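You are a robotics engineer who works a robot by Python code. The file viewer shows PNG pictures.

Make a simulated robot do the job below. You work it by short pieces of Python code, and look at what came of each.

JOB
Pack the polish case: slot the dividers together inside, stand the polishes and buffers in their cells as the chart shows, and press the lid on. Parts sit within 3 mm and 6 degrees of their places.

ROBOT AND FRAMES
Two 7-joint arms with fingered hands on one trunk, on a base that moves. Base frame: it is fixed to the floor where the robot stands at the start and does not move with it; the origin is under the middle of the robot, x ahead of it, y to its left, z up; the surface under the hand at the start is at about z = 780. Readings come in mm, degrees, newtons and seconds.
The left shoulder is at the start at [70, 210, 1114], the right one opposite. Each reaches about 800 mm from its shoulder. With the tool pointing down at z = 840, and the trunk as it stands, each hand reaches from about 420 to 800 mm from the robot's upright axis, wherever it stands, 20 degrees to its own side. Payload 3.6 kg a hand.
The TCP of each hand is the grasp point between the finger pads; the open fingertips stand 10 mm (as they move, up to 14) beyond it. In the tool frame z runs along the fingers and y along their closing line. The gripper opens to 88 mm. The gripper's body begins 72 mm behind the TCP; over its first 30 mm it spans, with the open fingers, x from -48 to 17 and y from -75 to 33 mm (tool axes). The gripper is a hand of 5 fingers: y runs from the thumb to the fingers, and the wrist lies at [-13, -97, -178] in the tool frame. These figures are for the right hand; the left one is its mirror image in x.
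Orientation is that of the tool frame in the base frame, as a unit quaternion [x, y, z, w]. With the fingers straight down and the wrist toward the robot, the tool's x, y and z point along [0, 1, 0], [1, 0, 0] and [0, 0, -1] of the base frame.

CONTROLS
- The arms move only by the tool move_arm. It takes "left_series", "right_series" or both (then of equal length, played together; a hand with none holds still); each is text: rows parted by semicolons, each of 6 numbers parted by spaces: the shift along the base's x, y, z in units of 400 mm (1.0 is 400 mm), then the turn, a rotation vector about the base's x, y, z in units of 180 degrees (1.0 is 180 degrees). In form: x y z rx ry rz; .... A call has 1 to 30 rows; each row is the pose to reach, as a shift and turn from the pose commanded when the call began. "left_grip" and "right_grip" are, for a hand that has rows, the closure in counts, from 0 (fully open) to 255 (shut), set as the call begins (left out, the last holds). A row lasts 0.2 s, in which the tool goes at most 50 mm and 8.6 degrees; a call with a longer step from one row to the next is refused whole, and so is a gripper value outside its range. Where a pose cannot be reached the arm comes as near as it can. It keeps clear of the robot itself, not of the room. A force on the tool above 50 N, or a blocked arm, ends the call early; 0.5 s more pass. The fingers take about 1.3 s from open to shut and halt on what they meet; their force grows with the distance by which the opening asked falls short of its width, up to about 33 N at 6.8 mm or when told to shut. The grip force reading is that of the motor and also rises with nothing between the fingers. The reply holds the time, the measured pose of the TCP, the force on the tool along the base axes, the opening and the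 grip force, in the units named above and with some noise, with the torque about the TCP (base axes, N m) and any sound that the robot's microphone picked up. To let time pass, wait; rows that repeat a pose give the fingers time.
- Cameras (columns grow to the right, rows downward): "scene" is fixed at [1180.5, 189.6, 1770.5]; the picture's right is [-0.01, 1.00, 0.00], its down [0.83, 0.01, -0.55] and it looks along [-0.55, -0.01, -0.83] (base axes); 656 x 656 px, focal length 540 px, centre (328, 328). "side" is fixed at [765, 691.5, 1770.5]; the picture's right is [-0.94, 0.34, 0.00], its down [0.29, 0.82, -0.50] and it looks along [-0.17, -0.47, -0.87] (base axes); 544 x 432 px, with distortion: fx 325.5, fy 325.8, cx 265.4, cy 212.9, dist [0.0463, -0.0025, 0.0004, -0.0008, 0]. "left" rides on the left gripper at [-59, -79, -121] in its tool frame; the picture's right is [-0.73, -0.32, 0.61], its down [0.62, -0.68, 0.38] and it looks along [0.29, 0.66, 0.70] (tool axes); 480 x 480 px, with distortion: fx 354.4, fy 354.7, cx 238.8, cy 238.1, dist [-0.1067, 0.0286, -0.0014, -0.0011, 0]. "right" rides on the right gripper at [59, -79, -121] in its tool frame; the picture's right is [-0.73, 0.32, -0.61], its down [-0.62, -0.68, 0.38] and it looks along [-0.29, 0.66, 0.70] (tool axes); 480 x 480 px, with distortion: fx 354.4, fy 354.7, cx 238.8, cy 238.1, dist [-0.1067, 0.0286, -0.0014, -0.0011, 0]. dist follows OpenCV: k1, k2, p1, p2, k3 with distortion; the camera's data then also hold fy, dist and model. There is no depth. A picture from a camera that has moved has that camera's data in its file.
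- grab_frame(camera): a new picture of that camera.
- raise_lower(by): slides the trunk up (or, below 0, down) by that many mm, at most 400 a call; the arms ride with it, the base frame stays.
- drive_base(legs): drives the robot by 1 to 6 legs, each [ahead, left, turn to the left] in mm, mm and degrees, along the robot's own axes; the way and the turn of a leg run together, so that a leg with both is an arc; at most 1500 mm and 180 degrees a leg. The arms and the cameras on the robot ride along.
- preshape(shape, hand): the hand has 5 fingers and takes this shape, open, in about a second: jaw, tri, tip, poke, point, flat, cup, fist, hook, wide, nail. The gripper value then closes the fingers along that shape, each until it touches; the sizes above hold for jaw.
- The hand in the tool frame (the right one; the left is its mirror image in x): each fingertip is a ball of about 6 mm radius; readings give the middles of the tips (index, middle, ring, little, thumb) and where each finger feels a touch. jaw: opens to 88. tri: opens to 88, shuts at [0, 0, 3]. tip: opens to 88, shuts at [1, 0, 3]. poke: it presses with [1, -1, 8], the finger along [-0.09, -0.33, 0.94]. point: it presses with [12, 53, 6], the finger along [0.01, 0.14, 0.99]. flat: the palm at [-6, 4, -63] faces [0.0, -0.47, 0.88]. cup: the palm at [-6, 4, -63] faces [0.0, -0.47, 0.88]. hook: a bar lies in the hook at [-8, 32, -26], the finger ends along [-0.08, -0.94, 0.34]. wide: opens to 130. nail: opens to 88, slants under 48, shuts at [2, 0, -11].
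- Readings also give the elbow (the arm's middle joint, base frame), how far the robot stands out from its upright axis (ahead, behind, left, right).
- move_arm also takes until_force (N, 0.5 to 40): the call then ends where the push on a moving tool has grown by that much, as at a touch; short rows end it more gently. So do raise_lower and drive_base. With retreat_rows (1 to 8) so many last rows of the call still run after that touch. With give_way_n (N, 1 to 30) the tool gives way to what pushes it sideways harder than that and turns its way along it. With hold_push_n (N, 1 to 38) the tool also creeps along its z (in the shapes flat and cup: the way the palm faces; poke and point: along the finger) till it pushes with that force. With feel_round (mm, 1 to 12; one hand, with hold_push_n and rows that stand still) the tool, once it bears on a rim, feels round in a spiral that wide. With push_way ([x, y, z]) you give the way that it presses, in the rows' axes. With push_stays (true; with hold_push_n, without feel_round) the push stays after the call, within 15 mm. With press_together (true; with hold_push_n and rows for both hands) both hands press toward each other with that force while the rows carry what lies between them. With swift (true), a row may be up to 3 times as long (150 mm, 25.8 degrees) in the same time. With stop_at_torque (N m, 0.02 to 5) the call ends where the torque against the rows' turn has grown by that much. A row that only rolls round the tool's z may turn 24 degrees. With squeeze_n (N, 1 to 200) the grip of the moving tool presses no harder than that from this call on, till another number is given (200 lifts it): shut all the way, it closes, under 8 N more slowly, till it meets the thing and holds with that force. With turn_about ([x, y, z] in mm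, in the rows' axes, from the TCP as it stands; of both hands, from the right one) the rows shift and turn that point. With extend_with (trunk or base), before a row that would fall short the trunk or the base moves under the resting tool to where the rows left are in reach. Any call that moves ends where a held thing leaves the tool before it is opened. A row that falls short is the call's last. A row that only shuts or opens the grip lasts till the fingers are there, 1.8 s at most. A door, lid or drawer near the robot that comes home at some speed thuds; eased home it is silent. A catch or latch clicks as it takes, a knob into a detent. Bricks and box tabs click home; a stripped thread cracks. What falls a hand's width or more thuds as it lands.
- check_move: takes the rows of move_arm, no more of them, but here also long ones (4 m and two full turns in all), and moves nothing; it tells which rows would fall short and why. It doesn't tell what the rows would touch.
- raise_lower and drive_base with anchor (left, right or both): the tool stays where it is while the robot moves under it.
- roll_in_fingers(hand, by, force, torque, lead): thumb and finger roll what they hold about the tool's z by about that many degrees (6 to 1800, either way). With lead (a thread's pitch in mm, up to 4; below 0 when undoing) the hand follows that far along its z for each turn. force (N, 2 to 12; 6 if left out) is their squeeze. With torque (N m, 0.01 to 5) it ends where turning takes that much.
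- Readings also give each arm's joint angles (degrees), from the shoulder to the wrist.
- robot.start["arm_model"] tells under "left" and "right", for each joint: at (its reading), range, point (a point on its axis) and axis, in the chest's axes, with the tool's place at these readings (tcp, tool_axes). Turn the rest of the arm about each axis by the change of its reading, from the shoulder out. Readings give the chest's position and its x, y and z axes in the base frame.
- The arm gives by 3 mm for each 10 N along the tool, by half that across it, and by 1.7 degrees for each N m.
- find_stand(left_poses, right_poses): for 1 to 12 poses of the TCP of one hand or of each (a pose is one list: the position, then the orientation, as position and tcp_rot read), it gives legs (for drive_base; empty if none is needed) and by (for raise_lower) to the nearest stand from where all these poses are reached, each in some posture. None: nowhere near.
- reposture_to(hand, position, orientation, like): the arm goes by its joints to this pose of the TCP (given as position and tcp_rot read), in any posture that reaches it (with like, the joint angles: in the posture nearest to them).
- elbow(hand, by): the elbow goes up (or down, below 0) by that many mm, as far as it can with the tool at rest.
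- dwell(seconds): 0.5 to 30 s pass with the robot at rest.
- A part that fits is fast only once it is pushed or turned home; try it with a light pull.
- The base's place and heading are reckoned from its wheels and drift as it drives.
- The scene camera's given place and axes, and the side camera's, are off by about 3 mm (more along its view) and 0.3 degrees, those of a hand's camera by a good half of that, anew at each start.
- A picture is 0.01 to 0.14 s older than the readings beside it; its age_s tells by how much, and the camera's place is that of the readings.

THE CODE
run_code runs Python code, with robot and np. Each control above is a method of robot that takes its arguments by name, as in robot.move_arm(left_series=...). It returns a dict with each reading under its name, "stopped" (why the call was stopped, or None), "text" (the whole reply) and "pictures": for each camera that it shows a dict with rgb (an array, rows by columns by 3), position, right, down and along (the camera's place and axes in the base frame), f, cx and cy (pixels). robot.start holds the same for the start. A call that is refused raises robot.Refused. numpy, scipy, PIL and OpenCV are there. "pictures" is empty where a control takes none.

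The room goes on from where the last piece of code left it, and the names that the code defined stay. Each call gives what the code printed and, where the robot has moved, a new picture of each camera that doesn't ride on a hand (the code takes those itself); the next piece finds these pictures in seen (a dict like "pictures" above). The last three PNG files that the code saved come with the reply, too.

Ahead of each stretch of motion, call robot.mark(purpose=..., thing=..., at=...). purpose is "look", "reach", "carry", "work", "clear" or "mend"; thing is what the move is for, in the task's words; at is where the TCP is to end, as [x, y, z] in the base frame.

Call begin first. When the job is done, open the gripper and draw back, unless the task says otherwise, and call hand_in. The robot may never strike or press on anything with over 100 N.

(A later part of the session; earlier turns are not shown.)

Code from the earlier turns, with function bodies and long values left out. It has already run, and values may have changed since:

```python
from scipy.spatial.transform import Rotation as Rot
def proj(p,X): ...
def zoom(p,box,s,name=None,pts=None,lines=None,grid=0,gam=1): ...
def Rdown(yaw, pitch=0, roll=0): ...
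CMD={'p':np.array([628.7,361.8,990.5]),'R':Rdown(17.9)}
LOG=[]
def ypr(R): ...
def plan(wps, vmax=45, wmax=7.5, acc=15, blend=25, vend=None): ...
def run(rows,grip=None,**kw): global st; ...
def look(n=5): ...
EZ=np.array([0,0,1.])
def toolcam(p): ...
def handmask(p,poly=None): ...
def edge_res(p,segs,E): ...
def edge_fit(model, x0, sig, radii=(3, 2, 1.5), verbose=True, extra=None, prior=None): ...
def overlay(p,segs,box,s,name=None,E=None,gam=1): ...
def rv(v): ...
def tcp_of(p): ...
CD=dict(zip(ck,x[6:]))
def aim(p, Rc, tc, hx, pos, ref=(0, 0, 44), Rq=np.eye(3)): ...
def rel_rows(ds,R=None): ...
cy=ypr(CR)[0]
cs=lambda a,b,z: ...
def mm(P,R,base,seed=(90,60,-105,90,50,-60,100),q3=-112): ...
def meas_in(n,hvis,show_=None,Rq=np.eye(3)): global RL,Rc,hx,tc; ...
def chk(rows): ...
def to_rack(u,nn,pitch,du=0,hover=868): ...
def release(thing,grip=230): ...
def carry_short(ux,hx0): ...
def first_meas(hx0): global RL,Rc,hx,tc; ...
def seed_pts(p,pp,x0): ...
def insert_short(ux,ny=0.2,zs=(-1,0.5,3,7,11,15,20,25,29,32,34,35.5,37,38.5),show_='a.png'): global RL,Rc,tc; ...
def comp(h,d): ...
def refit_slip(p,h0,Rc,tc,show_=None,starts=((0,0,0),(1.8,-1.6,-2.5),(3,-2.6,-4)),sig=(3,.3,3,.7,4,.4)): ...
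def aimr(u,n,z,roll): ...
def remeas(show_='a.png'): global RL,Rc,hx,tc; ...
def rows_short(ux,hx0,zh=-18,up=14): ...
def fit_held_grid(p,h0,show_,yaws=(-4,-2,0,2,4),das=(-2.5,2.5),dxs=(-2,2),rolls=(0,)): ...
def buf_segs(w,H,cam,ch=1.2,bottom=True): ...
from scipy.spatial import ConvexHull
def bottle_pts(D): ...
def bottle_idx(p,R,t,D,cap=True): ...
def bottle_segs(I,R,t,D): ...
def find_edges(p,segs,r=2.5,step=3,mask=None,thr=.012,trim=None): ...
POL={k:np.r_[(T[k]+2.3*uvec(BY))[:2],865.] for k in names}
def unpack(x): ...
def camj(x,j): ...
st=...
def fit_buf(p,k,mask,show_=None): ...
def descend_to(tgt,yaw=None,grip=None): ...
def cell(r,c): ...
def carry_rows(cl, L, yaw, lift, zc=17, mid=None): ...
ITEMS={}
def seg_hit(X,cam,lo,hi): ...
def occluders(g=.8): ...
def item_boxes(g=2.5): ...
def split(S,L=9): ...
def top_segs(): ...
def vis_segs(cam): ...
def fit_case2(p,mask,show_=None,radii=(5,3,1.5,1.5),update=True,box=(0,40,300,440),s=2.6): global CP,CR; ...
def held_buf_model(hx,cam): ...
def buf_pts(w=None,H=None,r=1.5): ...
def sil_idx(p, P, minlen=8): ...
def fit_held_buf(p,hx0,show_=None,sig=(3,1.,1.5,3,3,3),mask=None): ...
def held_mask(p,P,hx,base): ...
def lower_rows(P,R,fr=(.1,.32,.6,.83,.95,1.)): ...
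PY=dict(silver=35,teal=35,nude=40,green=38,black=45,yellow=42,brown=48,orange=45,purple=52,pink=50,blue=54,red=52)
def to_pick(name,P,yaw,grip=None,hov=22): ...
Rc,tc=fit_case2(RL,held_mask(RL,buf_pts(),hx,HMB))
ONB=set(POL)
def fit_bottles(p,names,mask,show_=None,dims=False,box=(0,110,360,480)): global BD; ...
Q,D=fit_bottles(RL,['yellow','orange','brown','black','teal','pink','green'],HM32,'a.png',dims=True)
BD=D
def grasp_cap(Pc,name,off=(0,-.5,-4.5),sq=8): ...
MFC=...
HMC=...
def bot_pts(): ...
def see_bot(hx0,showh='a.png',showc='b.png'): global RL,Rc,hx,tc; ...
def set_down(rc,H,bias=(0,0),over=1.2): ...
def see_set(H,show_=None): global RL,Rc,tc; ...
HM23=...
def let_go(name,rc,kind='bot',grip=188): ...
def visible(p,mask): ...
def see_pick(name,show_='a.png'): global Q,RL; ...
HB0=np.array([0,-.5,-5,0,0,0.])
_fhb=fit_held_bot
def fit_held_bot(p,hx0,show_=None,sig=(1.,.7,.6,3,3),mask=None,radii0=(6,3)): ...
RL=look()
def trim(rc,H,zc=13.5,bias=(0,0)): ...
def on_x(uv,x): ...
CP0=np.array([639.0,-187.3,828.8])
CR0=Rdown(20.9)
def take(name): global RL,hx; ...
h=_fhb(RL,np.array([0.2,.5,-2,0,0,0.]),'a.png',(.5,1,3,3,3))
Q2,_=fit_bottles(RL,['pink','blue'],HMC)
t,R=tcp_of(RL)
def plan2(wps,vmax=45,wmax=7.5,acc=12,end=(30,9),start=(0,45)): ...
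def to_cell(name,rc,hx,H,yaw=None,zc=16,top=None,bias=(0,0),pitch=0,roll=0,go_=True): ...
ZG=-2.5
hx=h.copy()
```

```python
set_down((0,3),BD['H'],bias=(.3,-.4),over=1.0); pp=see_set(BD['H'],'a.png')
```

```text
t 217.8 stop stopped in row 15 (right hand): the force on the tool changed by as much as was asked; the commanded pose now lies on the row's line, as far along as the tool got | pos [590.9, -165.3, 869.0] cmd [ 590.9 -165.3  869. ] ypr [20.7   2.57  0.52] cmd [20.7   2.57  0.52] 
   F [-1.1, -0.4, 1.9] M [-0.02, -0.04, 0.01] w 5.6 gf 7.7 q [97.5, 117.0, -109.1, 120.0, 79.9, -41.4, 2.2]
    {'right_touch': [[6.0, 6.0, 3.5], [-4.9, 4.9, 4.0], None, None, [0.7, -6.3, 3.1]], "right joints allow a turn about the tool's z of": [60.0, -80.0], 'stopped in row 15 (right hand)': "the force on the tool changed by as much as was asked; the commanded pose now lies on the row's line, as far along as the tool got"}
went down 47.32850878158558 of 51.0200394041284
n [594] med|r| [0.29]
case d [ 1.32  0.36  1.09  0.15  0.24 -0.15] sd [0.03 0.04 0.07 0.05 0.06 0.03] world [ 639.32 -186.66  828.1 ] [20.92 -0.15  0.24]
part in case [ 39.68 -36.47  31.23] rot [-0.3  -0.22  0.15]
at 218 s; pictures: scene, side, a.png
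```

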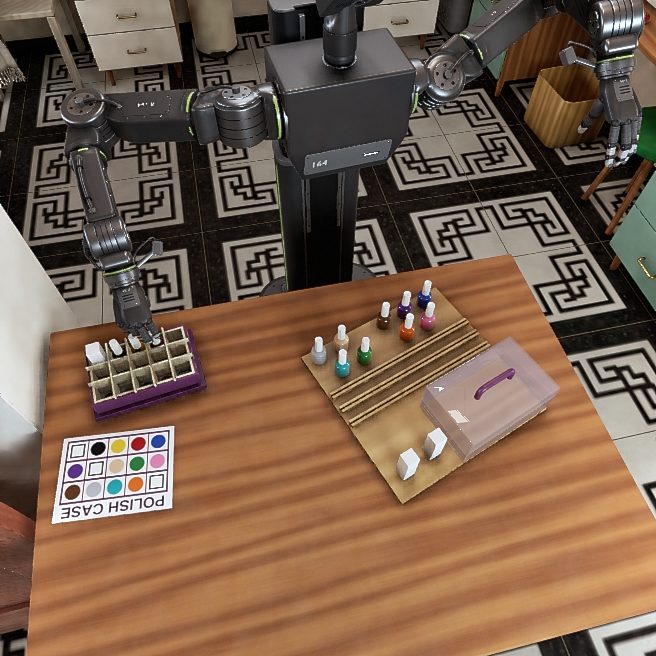

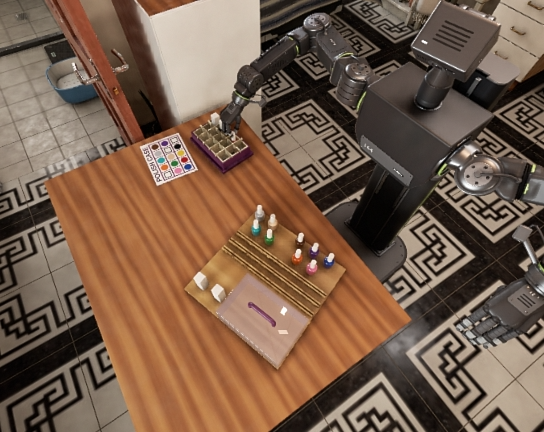

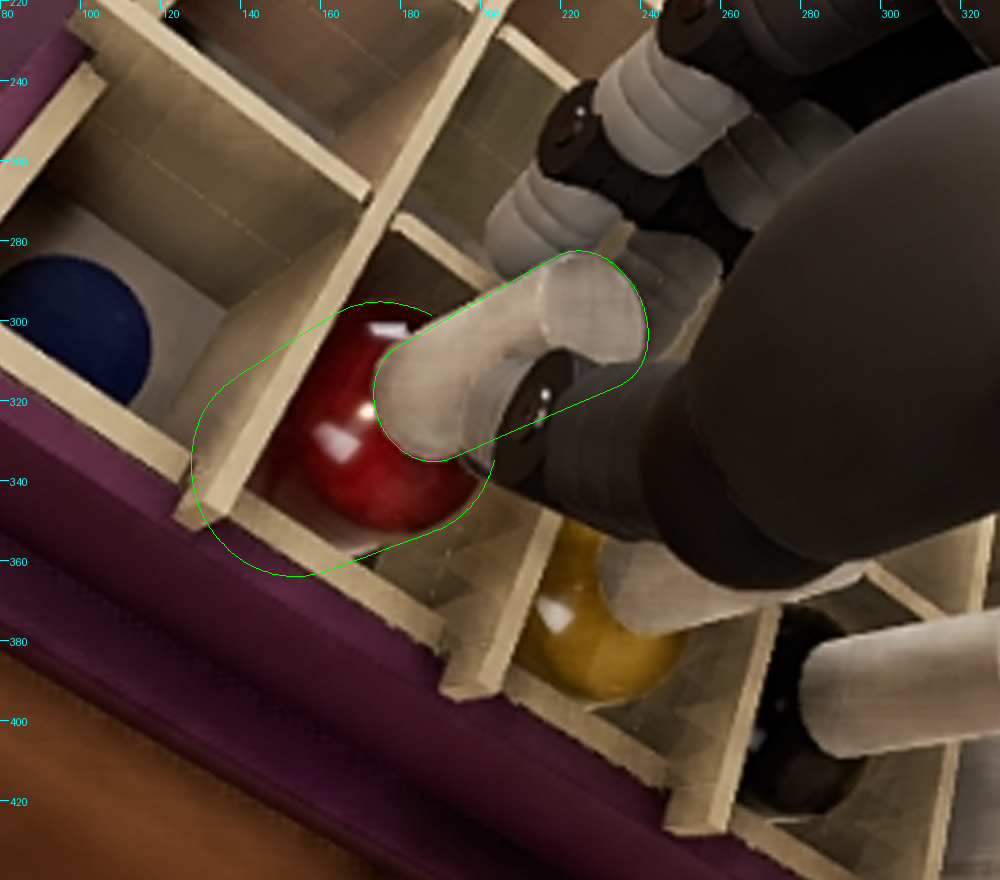

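```python
ZTOP=CD['dep']-BD['H']
def cap_segs(Tc,R,t,hc=None):
    B,C=bottle_pts(BD); P=C@R.T+t; h=ConvexHull(proj(Tc,P)).vertices
    return [(a,b) for a,b in zip(h,np.roll(h,1))]
def fit_cap(p,Rc,tc,rc,mask,x0=(0,0,0,0,0),sig=(2,2,.05,.05,.05),show_=None):
    Tc=toolcam(p); Tc['fine']=1; C=bottle_pts(BD)[1]; x=np.array(x0,float)
    def pose(x):
        R=rv(np.r_[x[3:5],0]); return Rc@R, tc+Rc@(np.r_[cell(*rc),CD['dep']]+x[:3]-R@[0,0,BD['H']])
    for radii in((6,3),(2,1.5)):
        I=cap_segs(Tc,*pose(x))
        def m(x):
            R,t=pose(x); P=C@R.T+t; return [(Tc,[(P[a],P[b]) for a,b in I],mask)]
        x,sd,Es=edge_fit(m,x,sig,radii,prior=np.zeros(5),verbose=False)
    r=edge_res(Tc,m(x)[0][1],Es[0]) if len(Es[0]) else np.array([9.])
    print(rc,'foot off',x[:3],'tilt',x[3:],'n',len(r),'med',np.round(np.median(abs(r)),2))
    return x,m(x)[0][1]
x,S=fit_cap(RL,Rc,tc,(0,3),MFC,x0=(1.5,1.5,0,0,0),sig=(3,3,.05,2,2))
x,S1=fit_cap(RL,Rc,tc,(0,3),MFC,x0=(1.5,1.5,0,0,0),sig=(3,3,3,2,2))
x,S2=fit_cap(RL,Rc,tc,(0,2),HMC,sig=(3,3,.05,.05,.05))
x,S3=fit_cap(RL,Rc,tc,(0,1),HMC,sig=(3,3,.05,.05,.05))
x,S4=fit_cap(RL,Rc,tc,(0,1),HMC,sig=(3,3,3,.05,.05))
overlay(toolcam(RL),S+S2+S3,(120,250,380,450),4,'a.png')
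```

```text
(0, 3) foot off [ 2.09  2.65 -0.  ] tilt [0.24 0.82] n 51 med 0.22
(0, 3) foot off [ 2.22  2.62 -1.92] tilt [-1.07  0.14] n 51 med 0.19
(0, 2) foot off [ 0.47 -0.26 -0.  ] tilt [ 0. -0.] n 15 med 0.13
(0, 1) foot off [ 0.78  0.95 -0.02] tilt [0.01 0.01] n 74 med 0.35
(0, 1) foot off [ 2.15  0.11 -1.39] tilt [-0. -0.] n 74 med 0.2
at 218 s; pictures: a.png
```

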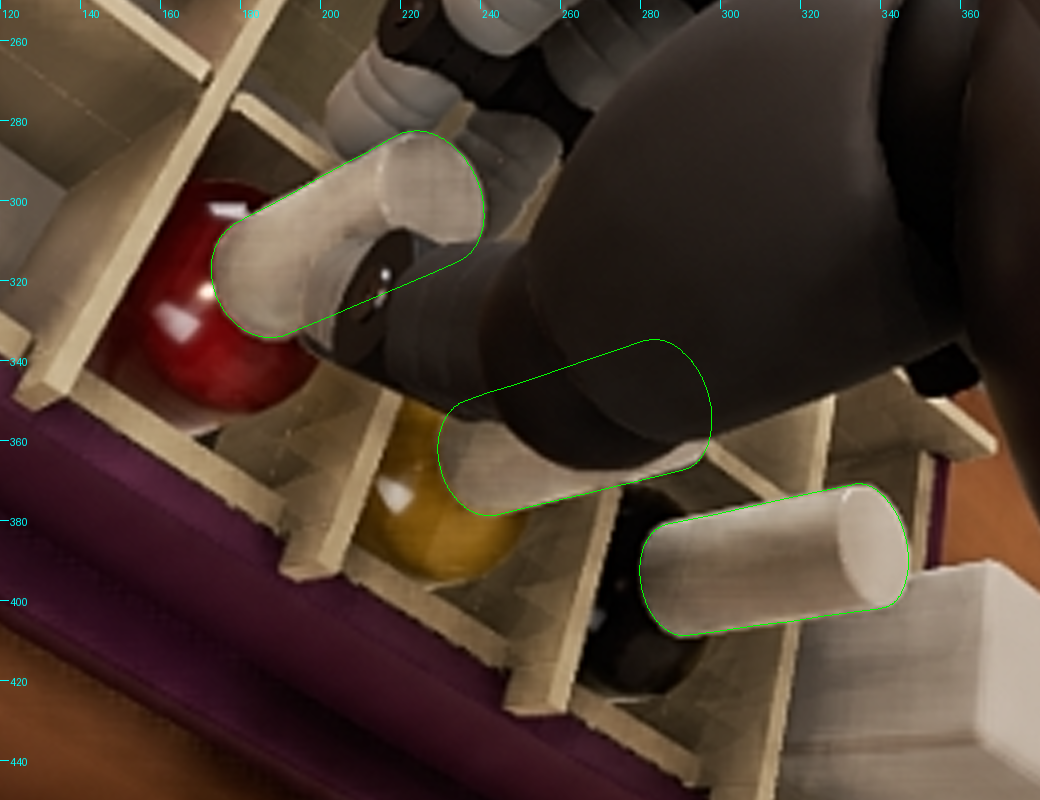

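```python
VIEWS=[(RL,Rc,tc,dict(ITEMS))]
d=CR0@np.array([-1.6,-1.7,0])
run(rel_rows([d*.3+EZ*1.2,d+EZ*1.0,d+EZ*.1,d-EZ*.6]))
pp=see_set(BD['H']); VIEWS.append((RL,Rc,tc,dict(ITEMS)))
x,S=fit_cap(RL,Rc,tc,(0,3),MFC,x0=(0,0,0,0,0),sig=(3,3,.05,2,2))
x,S1=fit_cap(RL,Rc,tc,(0,3),MFC,x0=(0,0,0,0,0),sig=(3,3,3,2,2))
overlay(toolcam(RL),S1,(120,250,380,450),4,'a.png')
```

```text
t 218.6 stop None | pos [590.5, -167.3, 868.7] cmd [ 589.88 -167.4   868.4 ] ypr [20.7   2.57  0.52] cmd [20.7   2.57  0.52] 
   F [0.6, 0.1, 0.9] M [0.0, 0.0, -0.05] w 6.3 gf 7.6 q [97.3, 117.3, -108.9, 119.9, 80.5, -41.3, 1.3]
    {'right_touch': [[6.2, 5.7, 3.1], [-5.4, 5.1, 3.2], None, None, [0.9, -7.8, 2.7]], "right joints allow a turn about the tool's z of": [60.0, -80.0]}
n [595] med|r| [0.31]
case d [-1.65  0.43 -0.32  0.12  0.14 -0.03] sd [0.03 0.05 0.06 0.05 0.06 0.03] world [ 640.32 -188.04  828.42] [20.95 -0.12  0.14]
part in case [ 37.54 -38.34  30.98] rot [-0.28 -0.18  0.09]
(0, 3) foot off [ 0.23  2.07 -0.  ] tilt [-0.52  1.51] n 49 med 0.21
(0, 3) foot off [ 0.29  2.11 -1.7 ] tilt [-1.76  0.85] n 50 med 0.22
at 219 s; pictures: scene, side, a.png
```

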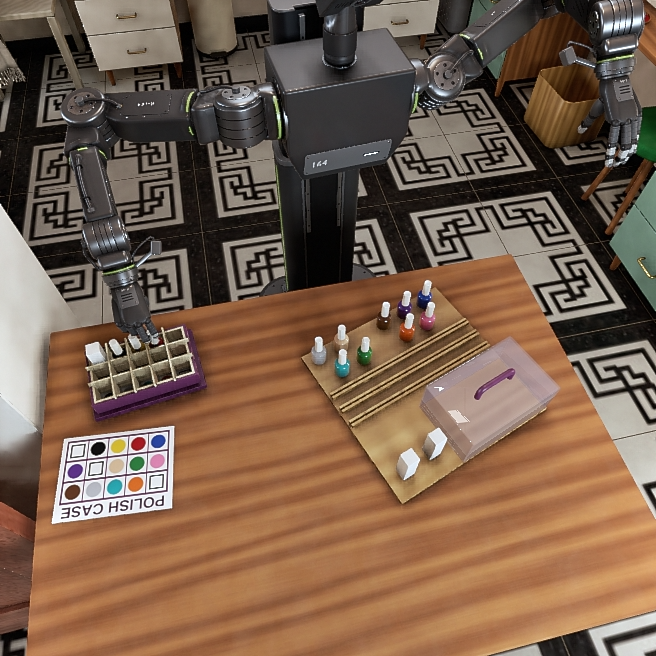

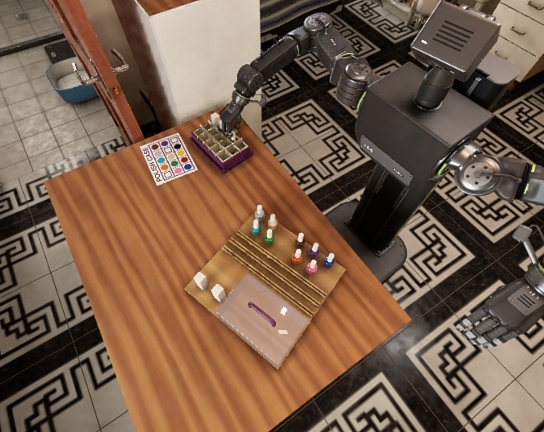

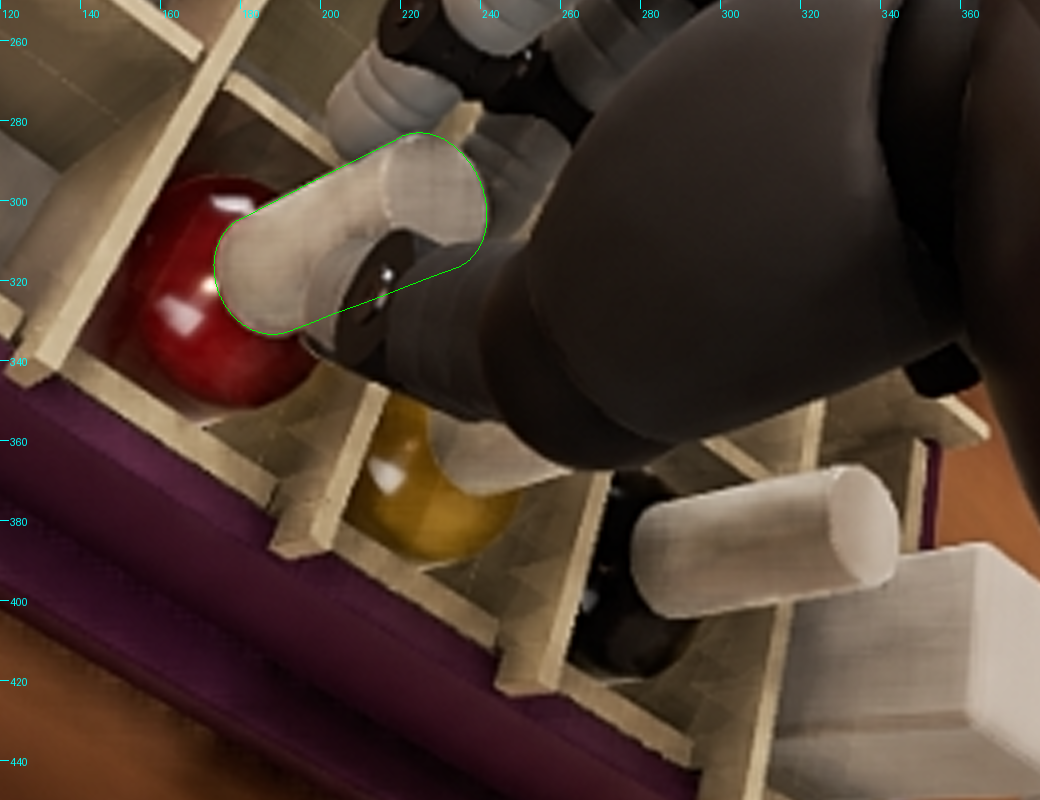

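```python
def to_pick2(name,P,yaw,grip=None,pitch=0,depth=4):
    p0=CMD['p'].copy(); G=P-EZ*(depth-.5); y0=ypr(CMD['R'])[0]; R_=Rdown(yaw,pitch)
    w=[(p0+EZ*34,CMD['R'],14),(np.array([max(676,.5*(p0[0]+G[0])+25),.5*(p0[1]+G[1])+30,918.]),Rdown(.5*(y0+yaw)),200),(G+EZ*44,R_,20),(G,R_)]
    rows=plan2(w,end=(26,9),start=(14,14)); print('rows',len(rows))
    if chk(rows):
        robot.mark(purpose="reach",thing=name,at=list(G)); run(rows,grip=grip); return True
HMT=handmask(RL,[(480,205),(360,158),(322,168),(300,215),(296,248),(262,285),(252,300),(248,322),(205,320),(188,333),(184,354),(205,374),(245,384),(285,388),(335,356),(362,362),(385,395),(440,445),(445,480),(480,480)])
def take2(name,show_='a.png'):
    global RL,Q,hx,ZG
    RL=look(); names=sorted(set(visible(RL,HM23))|{name})
    Q,_=fit_bottles(RL,names,HMT,show_)
    t,R=tcp_of(RL); v=R.T@(Q[name]-t); print(names,'cap in tool',v)
    if np.abs(v-[0,0,-4]).max()>3.5: return False
    e=v-[0,-.2,0]; e[2]=0; d=R@e*(.8 if np.linalg.norm(e)>1. else 0)
    run(rel_rows([d]),grip=255,squeeze_n=8)
    ZG=v[2]; RL=look(); hx=fit_held_bot(RL,HB0); print(st['right_fingertips'])
    tch=st.get('right_touch',[None]*5)
    ok=all(tch[i] is not None for i in(0,1,4)) and np.abs(hx[3:5]).max()<5
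    if ok: ONB.discard(name)
    return ok
def after_release(rc):
    global RL,Rc,tc
    RL=look(); Rc,tc=fit_case2(RL,HM23); VIEWS.append((RL,Rc,tc,dict(ITEMS)))
    x,S=fit_cap(RL,Rc,tc,rc,HMT,sig=(3,3,.05,.05,.05)); fit_cap(RL,Rc,tc,rc,HMT,x0=x,sig=(3,3,3,.05,.05))
    overlay(toolcam(RL),S,(80,220,380,450),3,'b.png')
if let_go("red polish",(0,3)):
    after_release((0,3))
    if to_pick2("blue polish",POL['blue'],PY['blue']): print(take2('blue'))
```

```text
t 220.4 stop None | pos [589.7, -168.2, 866.1] cmd [ 589.88 -167.4   868.4 ] ypr [20.7   2.57  0.52] cmd [20.7   2.57  0.52] 
   F [0.2, -0.5, -0.1] M [0.01, 0.0, 0.0] w 21.4 gf 0.0 q [97.2, 117.3, -109.0, 119.9, 80.4, -41.2, 1.4]
    {'right_mean force': [-0.07, 0.06, 0.93], "right joints allow a turn about the tool's z of": [60.0, -80.0]}
n [620] med|r| [0.23]
case d [ 1.49 -0.23 -1.62 -0.04 -0.18  0.13] sd [0.03 0.04 0.06 0.05 0.05 0.03] world [ 639.57 -186.74  830.04] [20.82  0.04 -0.18]
(0, 3) foot off [-0.87  2.55 -0.02] tilt [0.01 0.02] n 59 med 0.35
(0, 3) foot off [-0.29  1.64 -1.47] tilt [-0.01  0.01] n 59 med 0.2
rows 23
t 226.3 stop None | pos [452.2, 400.1, 858.9] cmd [452.41 401.77 861.5 ] ypr [54.    0.04 -0.11] cmd [54. -0.  0.] 
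   F [-0.1, 0.9, 0.0] M [0.02, 0.0, -0.01] w 21.2 gf 0.3 q [91.8, 12.0, -106.7, 119.0, 45.0, -66.9, 84.6]
    {"right joints allow a turn about the tool's z of": [70.0, -40.0]}
n [187] med|r| [0.25]
common [-1.02 -1.67  0.35] sd [0.5  0.48 0.18] own [ 0.11 -0.42 -0.24  0.22] dims 
['blue', 'purple'] cap in tool [ 0.35  0.96 -5.87]
t 227.6 stop None | pos [451.9, 402.2, 858.9] cmd [452.73 402.69 861.5 ] ypr [54.   -0.07 -0.14] cmd [54. -0.  0.] 
   F [-0.2, 1.1, 0.2] M [0.03, 0.01, 0.02] w 5.9 gf 5.8 q [91.8, 11.9, -106.6, 118.7, 45.2, -66.8, 84.4]
    {'right_touch': [[5.3, 5.8, 4.4], [-5.4, 7.5, 2.9], None, None, [0.4, -6.2, 2.7]], "right joints allow a turn about the tool's z of": [70.0, -40.0]}
n [89] med|r| [0.23]
held [-0.43  1.66 -6.79  1.56  0.5 ] sd [0.19 0.29 0.36 0.18 0.14] foot [ 0.22 -0.37 67.6 ]
[[7.4, 9.0, 4.3], [-7.9, 9.8, 3.1], [-21.9, -5.7, -48.5], [-30.9, -7.9, -53.9], [-0.9, -11.3, 3.1]]
True
at 228 s; pictures: scene, side, b.png, a.png
```

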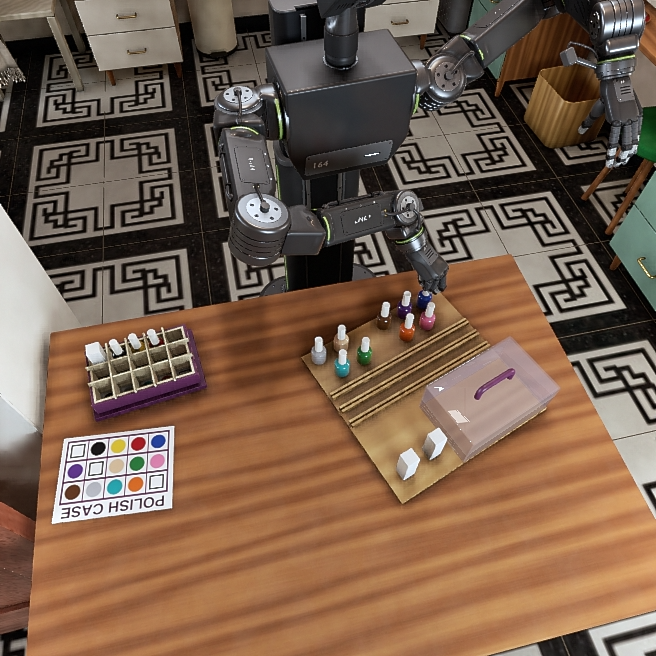

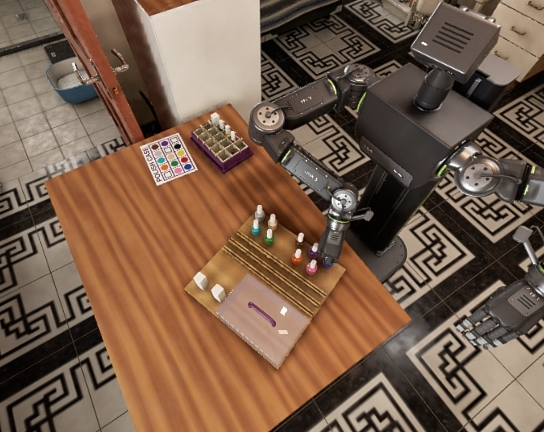

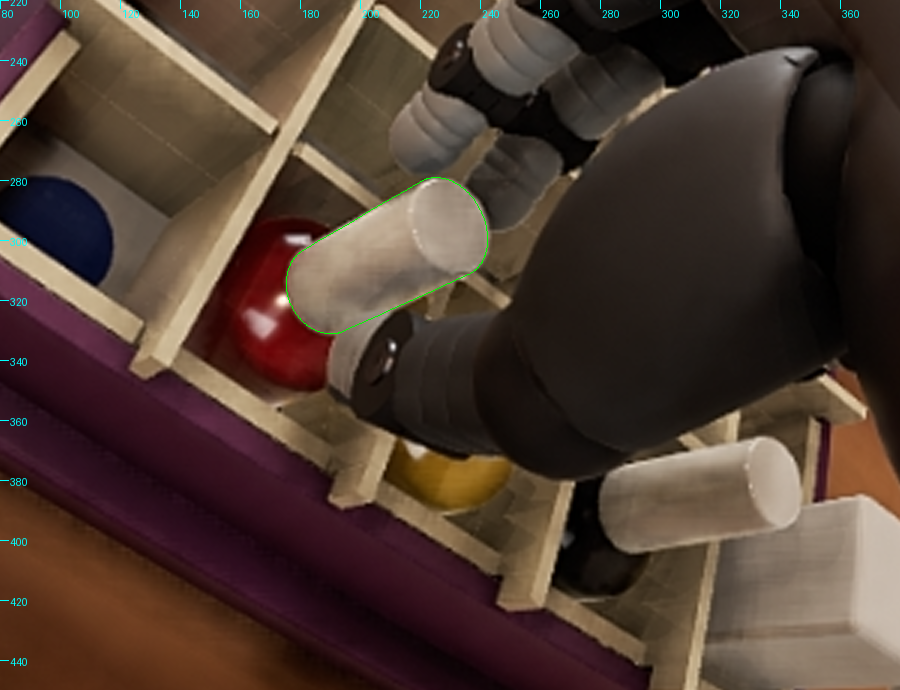

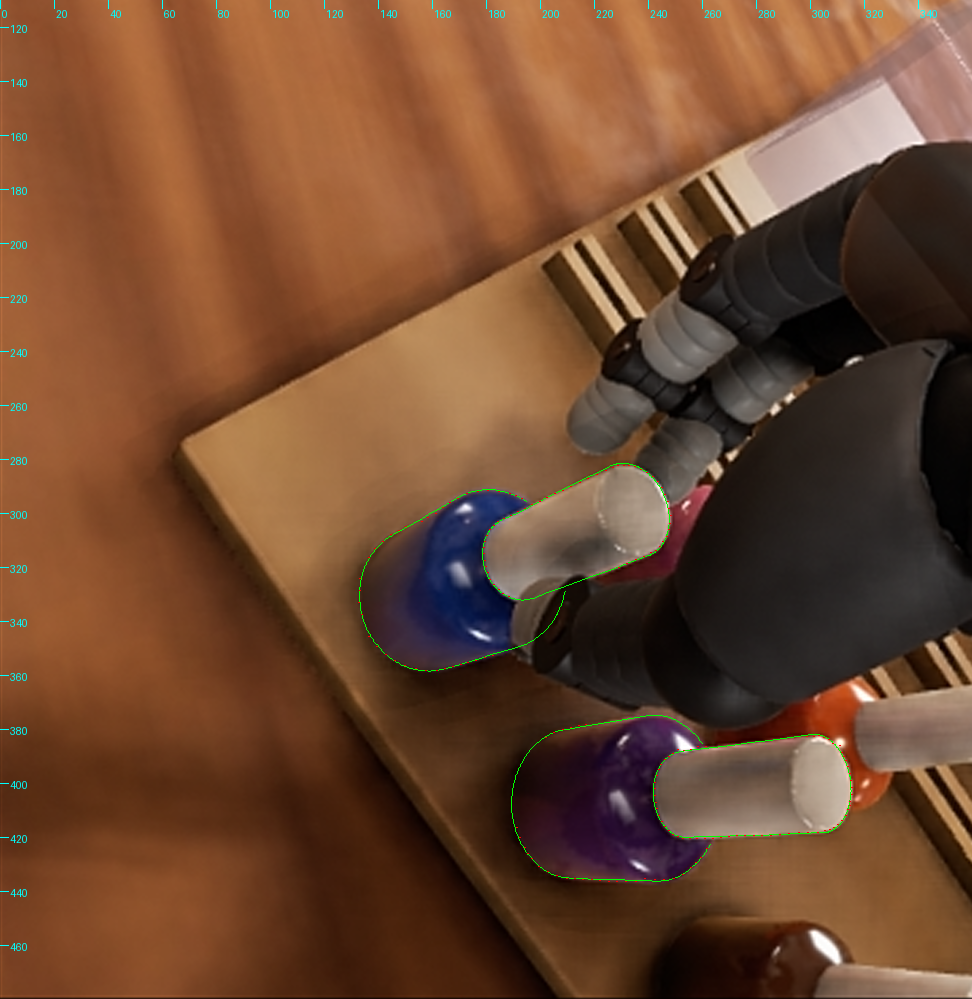

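```python
OFF0=np.array([.8,.3])
def set_down(rc,H,bias=(0,0),over=1.0,wrel=.4):
    Rp=Rc.T@rv(hx[3:6]); psi=np.degrees(np.arctan2(Rp[1,0]-Rp[0,1],Rp[0,0]+Rp[1,1]))
    Rq=rv([0,0,psi]) if H>73.5 else rv([0,0,90*round(psi/90)])
    P_,R_=aim(RL,Rc,tc,hx,np.r_[cell(*rc)+bias,CD['dep']+over],ref=(0,0,H),Rq=Rq)
    foot=hx[:3]+rv(hx[3:6])@[0,0,H]
    Pa=CP0+CR0@np.r_[cell(*rc)+bias-OFF0,CD['dep']+over]-R_@foot
    print('rel-abs',CR0.T@(P_-Pa))
    P_[:2]=wrel*P_[:2]+(1-wrel)*Pa[:2]
    print('expected now at entry',(Rc.T@(foot-tc))[:2]+(CR0.T@(P_+R_@foot-CMD['p']-CMD['R']@foot))[:2]-cell(*rc))
    rows=lower_rows(P_,R_,fr=(.03,.09,.18,.28,.375,.47,.565,.66,.755,.84,.9,.94,.965,.985,1.))
    z0=CMD['p'][2]; run(rows,until_force=3.5); print('went down',z0-CMD['p'][2],'of',z0-P_[2])
    CMD['p']=np.r_[P_[:2],CMD['p'][2]]; CMD['R']=R_
    return z0-CMD['p'][2]>z0-P_[2]-6
def guess(hx): 
    g=hx.copy(); g[3]=.5*(hx[3]+1.3)+.5*2.5; g[4]=.6*hx[4]; return g
g=guess(hx)
to_cell("blue polish",(0,4),g,BD['H'],pitch=g[3],roll=-g[4],bias=-OFF0*.5)
see_bot(hx); print(cell(0,4))
```

```text
rows 22
t 233.3 stop None | pos [576.9, -132.4, 910.2] cmd [ 574.99 -130.4   912.35] ypr [21.3   2.45 -0.54] cmd [20.94  2.68 -0.3 ] 
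   F [-0.1, 0.1, -0.6] M [0.05, -0.02, 0.01] w 5.7 gf 6.0 q [103.8, 119.0, -104.6, 129.5, 76.6, -53.3, 9.8]
    {'right_touch': [[6.1, 5.1, 4.3], [-4.7, 6.2, 3.5], None, None, [-1.2, -7.0, 2.8]], "right joints allow a turn about the tool's z of": [50.0, -80.0]}
n [89] med|r| [0.2]
held [-0.39  1.21 -7.09  1.57  1.26] sd [0.21 0.3  0.37 0.18 0.14] foot [ 1.25 -0.84 67.28]
n [419] med|r| [0.14]
case d [ 0.38 -0.38  1.18  0.1   0.09 -0.1 ] sd [0.05 0.06 0.09 0.07 0.05 0.03] world [ 639.07 -186.52  828.86] [20.92 -0.1   0.09]
part in case [ 75.99 -36.72 -14.88] rot [-0.96  0.78 -0.48]
[ 76. -38.]
at 233 s; pictures: scene, side, a.png, b.png
```

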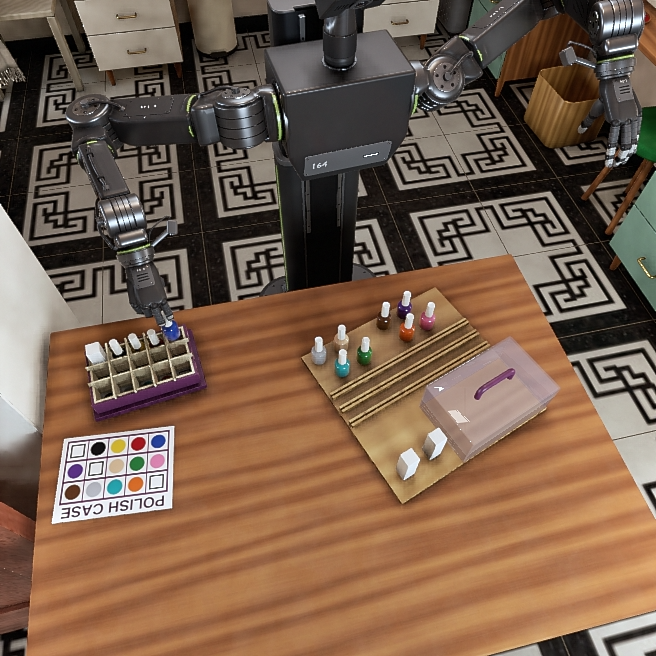

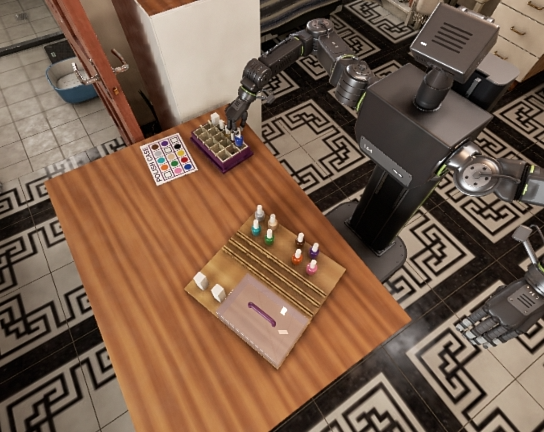

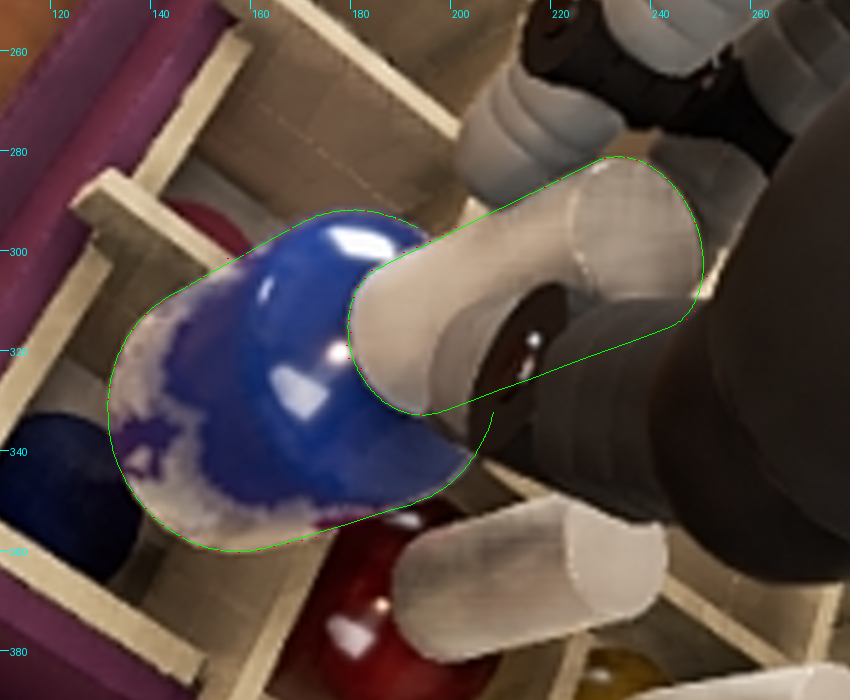

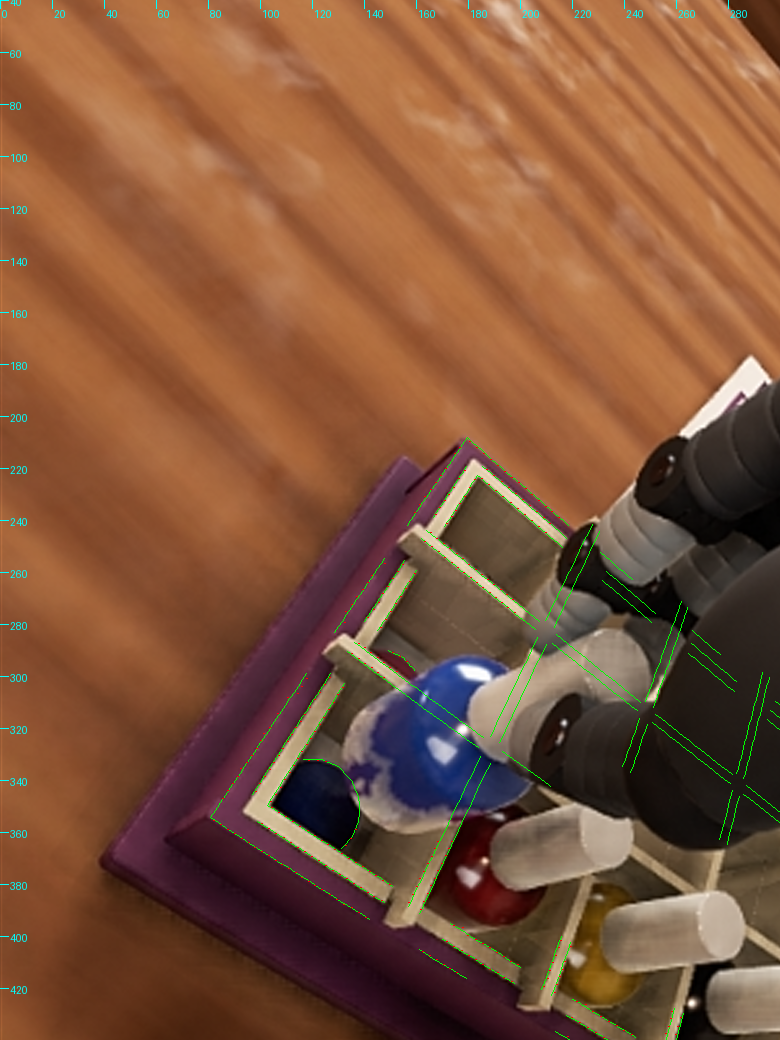

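```python
ok=set_down((0,4),BD['H'],bias=(0,-.6),wrel=.6); pp=see_set(BD['H']); VIEWS.append((RL,Rc,tc,dict(ITEMS)))
x,S=fit_cap(RL,Rc,tc,(0,4),MFC,sig=(3,3,.05,1,1)); x,S1=fit_cap(RL,Rc,tc,(0,4),MFC,sig=(3,3,3,1,1))
overlay(toolcam(RL),S1,(100,230,380,450),3.5,'a.png'); print(ok)
```

```text
rel-abs [ 1.78 -0.24 -1.42]
expected now at entry [-0.64 -0.59]
t 237.1 stop stopped in row 15 (right hand): the force on the tool changed by as much as was asked; the commanded pose now lies on the row's line, as far along as the tool got | pos [574.3, -132.1, 863.7] cmd [ 574.3 -132.1  863.7] ypr [21.37  1.64 -1.38] cmd [21.37  1.64 -1.38] 
   F [-0.7, 0.3, 2.7] M [0.03, 0.01, -0.03] w 5.6 gf 8.2 q [104.3, 118.3, -115.6, 128.0, 67.9, -46.2, 12.0]
    {'right_touch': [[5.4, 5.2, 4.3], [-5.3, 6.7, 3.9], None, None, [0.3, -7.7, 3.0]], "right joints allow a turn about the tool's z of": [50.0, -90.0], 'stopped in row 15 (right hand)': "the force on the tool changed by as much as was asked; the commanded pose now lies on the row's line, as far along as the tool got"}
went down 48.65437909979755 of 49.581386313939106
n [296] med|r| [0.27]
case d [-1.41 -0.22 -1.95  0.17  0.05  0.02] sd [0.06 0.07 0.08 0.07 0.06 0.04] world [ 639.37 -187.92  830.81] [20.9  -0.17  0.05]
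part in case [ 75.91 -39.56  32.  ] rot [-0.16 -0.11 -0.5 ]
(0, 4) foot off [-0.31 -0.47 -0.  ] tilt [0.41 1.1 ] n 47 med 0.21
(0, 4) foot off [-0.2  -0.63 -1.41] tilt [-0.46  0.55] n 45 med 0.23
True
at 237 s; pictures: scene, side, a.png
```

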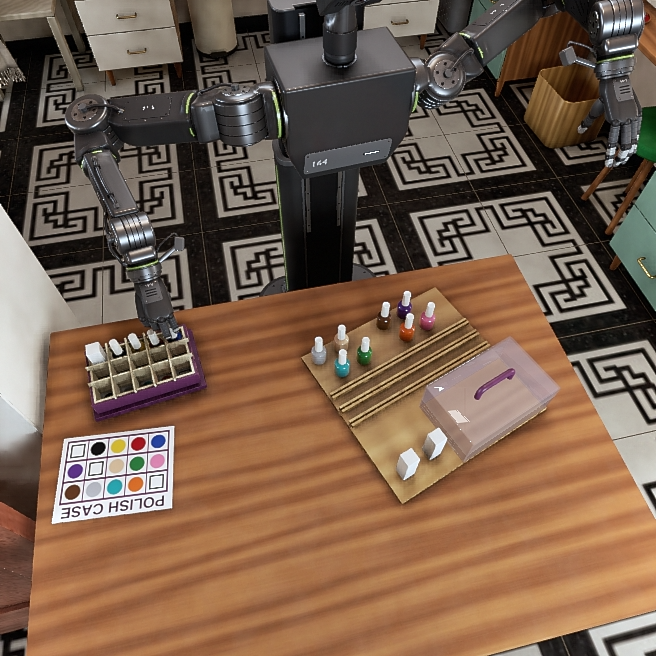

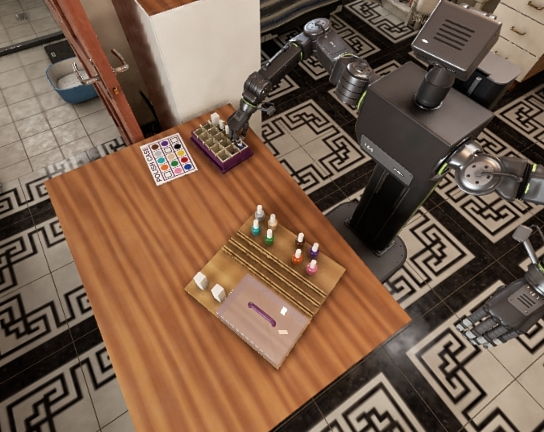

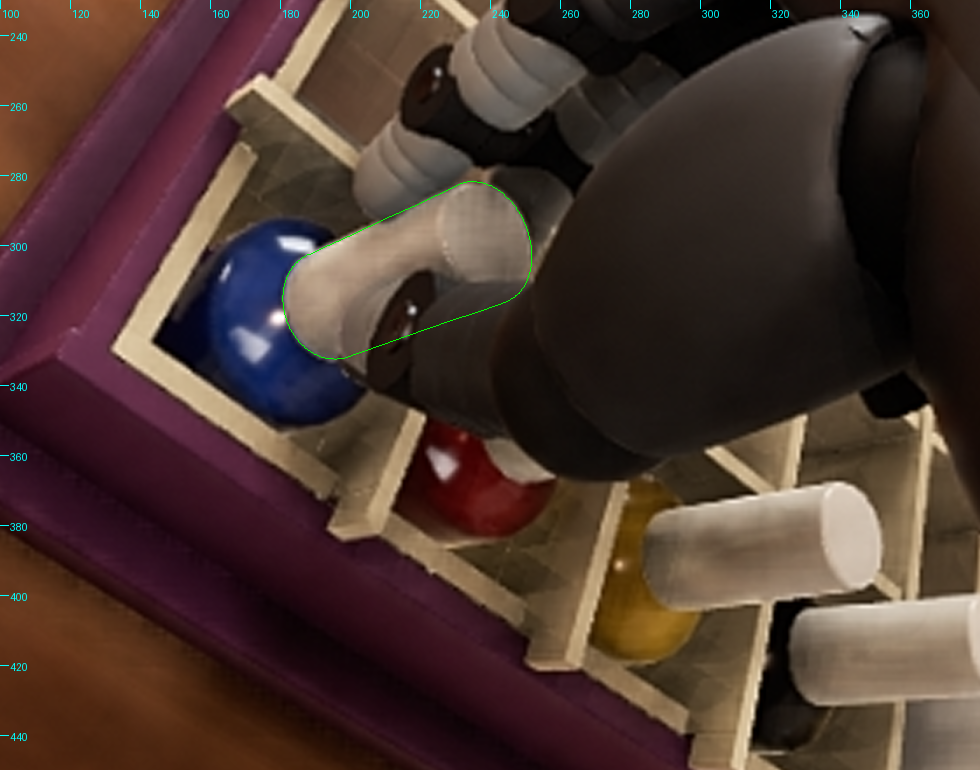

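```python
BASE=(111.3,188,17.85,st['chest position'][2])
for rc in [(1,0),(1,2),(1,4),(2,0),(2,1),(2,3)]:
    P=CP0+CR0@np.r_[cell(*rc),-37]
    print(rc,[(y,)+tuple(int(v) for v in mm(P+[0,0,dz],Rdown(y,2),BASE)) for y in (-21,46,63) for dz in(0,85)])
if let_go("blue polish",(0,4)):
    after_release((0,4))
    if to_pick2("pink polish",POL['pink'],PY['pink']): print(take2('pink'))
```

```text
(1, 0) [(-21, 29, 6), (-21, 10, 6), (46, 25, 6), (46, 8, 6), (63, -4, 6), (63, 0, 6)]
(1, 2) [(-21, 21, 6), (-21, 3, 6), (46, 32, 6), (46, 12, 6), (63, -6, 2), (63, 5, 6)]
(1, 4) [(-21, 11, 6), (-21, -2, 6), (46, 31, 4), (46, 16, 6), (63, 29, 6), (63, 11, 6)]
(2, 0) [(-21, 30, 6), (-21, 14, 6), (46, 26, 6), (46, 13, 6), (63, -15, 1), (63, 2, 6)]
(2, 1) [(-21, 26, 6), (-21, 10, 6), (46, 30, 6), (46, 15, 6), (63, -13, 1), (63, 6, 6)]
(2, 3) [(-21, 16, 6), (-21, 3, 6), (46, 34, 3), (46, 19, 6), (63, 27, 6), (63, 12, 6)]
t 238.8 stop None | pos [574.1, -131.2, 863.2] cmd [ 574.19 -130.39  863.7 ] ypr [21.21  1.48 -1.35] cmd [20.98  1.73 -1.08] 
   F [0.4, 0.1, -0.1] M [-0.02, 0.0, -0.02] w 21.2 gf 0.1 q [104.3, 118.2, -115.8, 127.9, 67.8, -46.2, 12.1]
    {'right_mean force': [-0.13, -0.27, 0.89], "right joints allow a turn about the tool's z of": [50.0, -90.0]}
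n [344] med|r| [0.2]
case d [ 0.82 -1.01  1.6   0.2   0.22 -0.03] sd [0.05 0.06 0.07 0.07 0.06 0.03] world [ 638.13 -187.51  829.21] [20.92 -0.2   0.22]
(0, 4) foot off [-1.06 -0.19 -0.01] tilt [-0.01  0.02] n 49 med 0.26
(0, 4) foot off [-0.79 -0.63 -0.67] tilt [-0.01  0.01] n 49 med 0.23
rows 21
t 244.2 stop None | pos [511.4, 403.0, 859.2] cmd [510.82 403.25 861.5 ] ypr [50.23 -0.08  0.22] cmd [50. -0.  0.] 
   F [0.2, 0.3, 0.6] M [-0.01, 0.01, 0.0] w 21.2 gf 0.2 q [93.1, 14.6, -107.8, 110.9, 48.5, -60.8, 79.5]
    {"right joints allow a turn about the tool's z of": [80.0, -40.0]}
n [272] med|r| [0.25]
common [-0.09  0.27  0.1 ] sd [0.41 0.4  0.14] own [-0.06  0.34  0.01 -0.37  0.03  0.07] dims 
['orange', 'pink', 'purple'] cap in tool [-0.26 -0.75 -5.08]
t 245.5 stop None | pos [511.4, 402.8, 859.2] cmd [510.82 403.25 861.5 ] ypr [50.23 -0.08  0.22] cmd [50. -0.  0.] 
   F [-0.4, -0.1, -0.4] M [0.0, -0.01, -0.02] w 5.2 gf 7.1 q [93.1, 14.7, -107.8, 110.9, 48.5, -60.8, 79.6]
    {'right_mean force': [0.09, -0.03, 0.37], 'right_touch': [[5.3, 5.6, 3.7], [-4.6, 7.1, 3.1], None, None, [-1.8, -7.4, 3.4]], "right joints allow a turn about the tool's z of": [80.0, -40.0]}
n [89] med|r| [0.26]
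held [-0.82  0.84 -6.47  1.38  0.6 ] sd [0.21 0.29 0.36 0.19 0.17] foot [-0.04 -0.94 67.92]
[[7.9, 7.6, 4.6], [-7.9, 10.0, 4.1], [-21.4, -7.0, -48.9], [-30.1, -6.5, -54.0], [-0.1, -11.5, 2.9]]
True
at 245 s; pictures: scene, side, b.png, a.png
```

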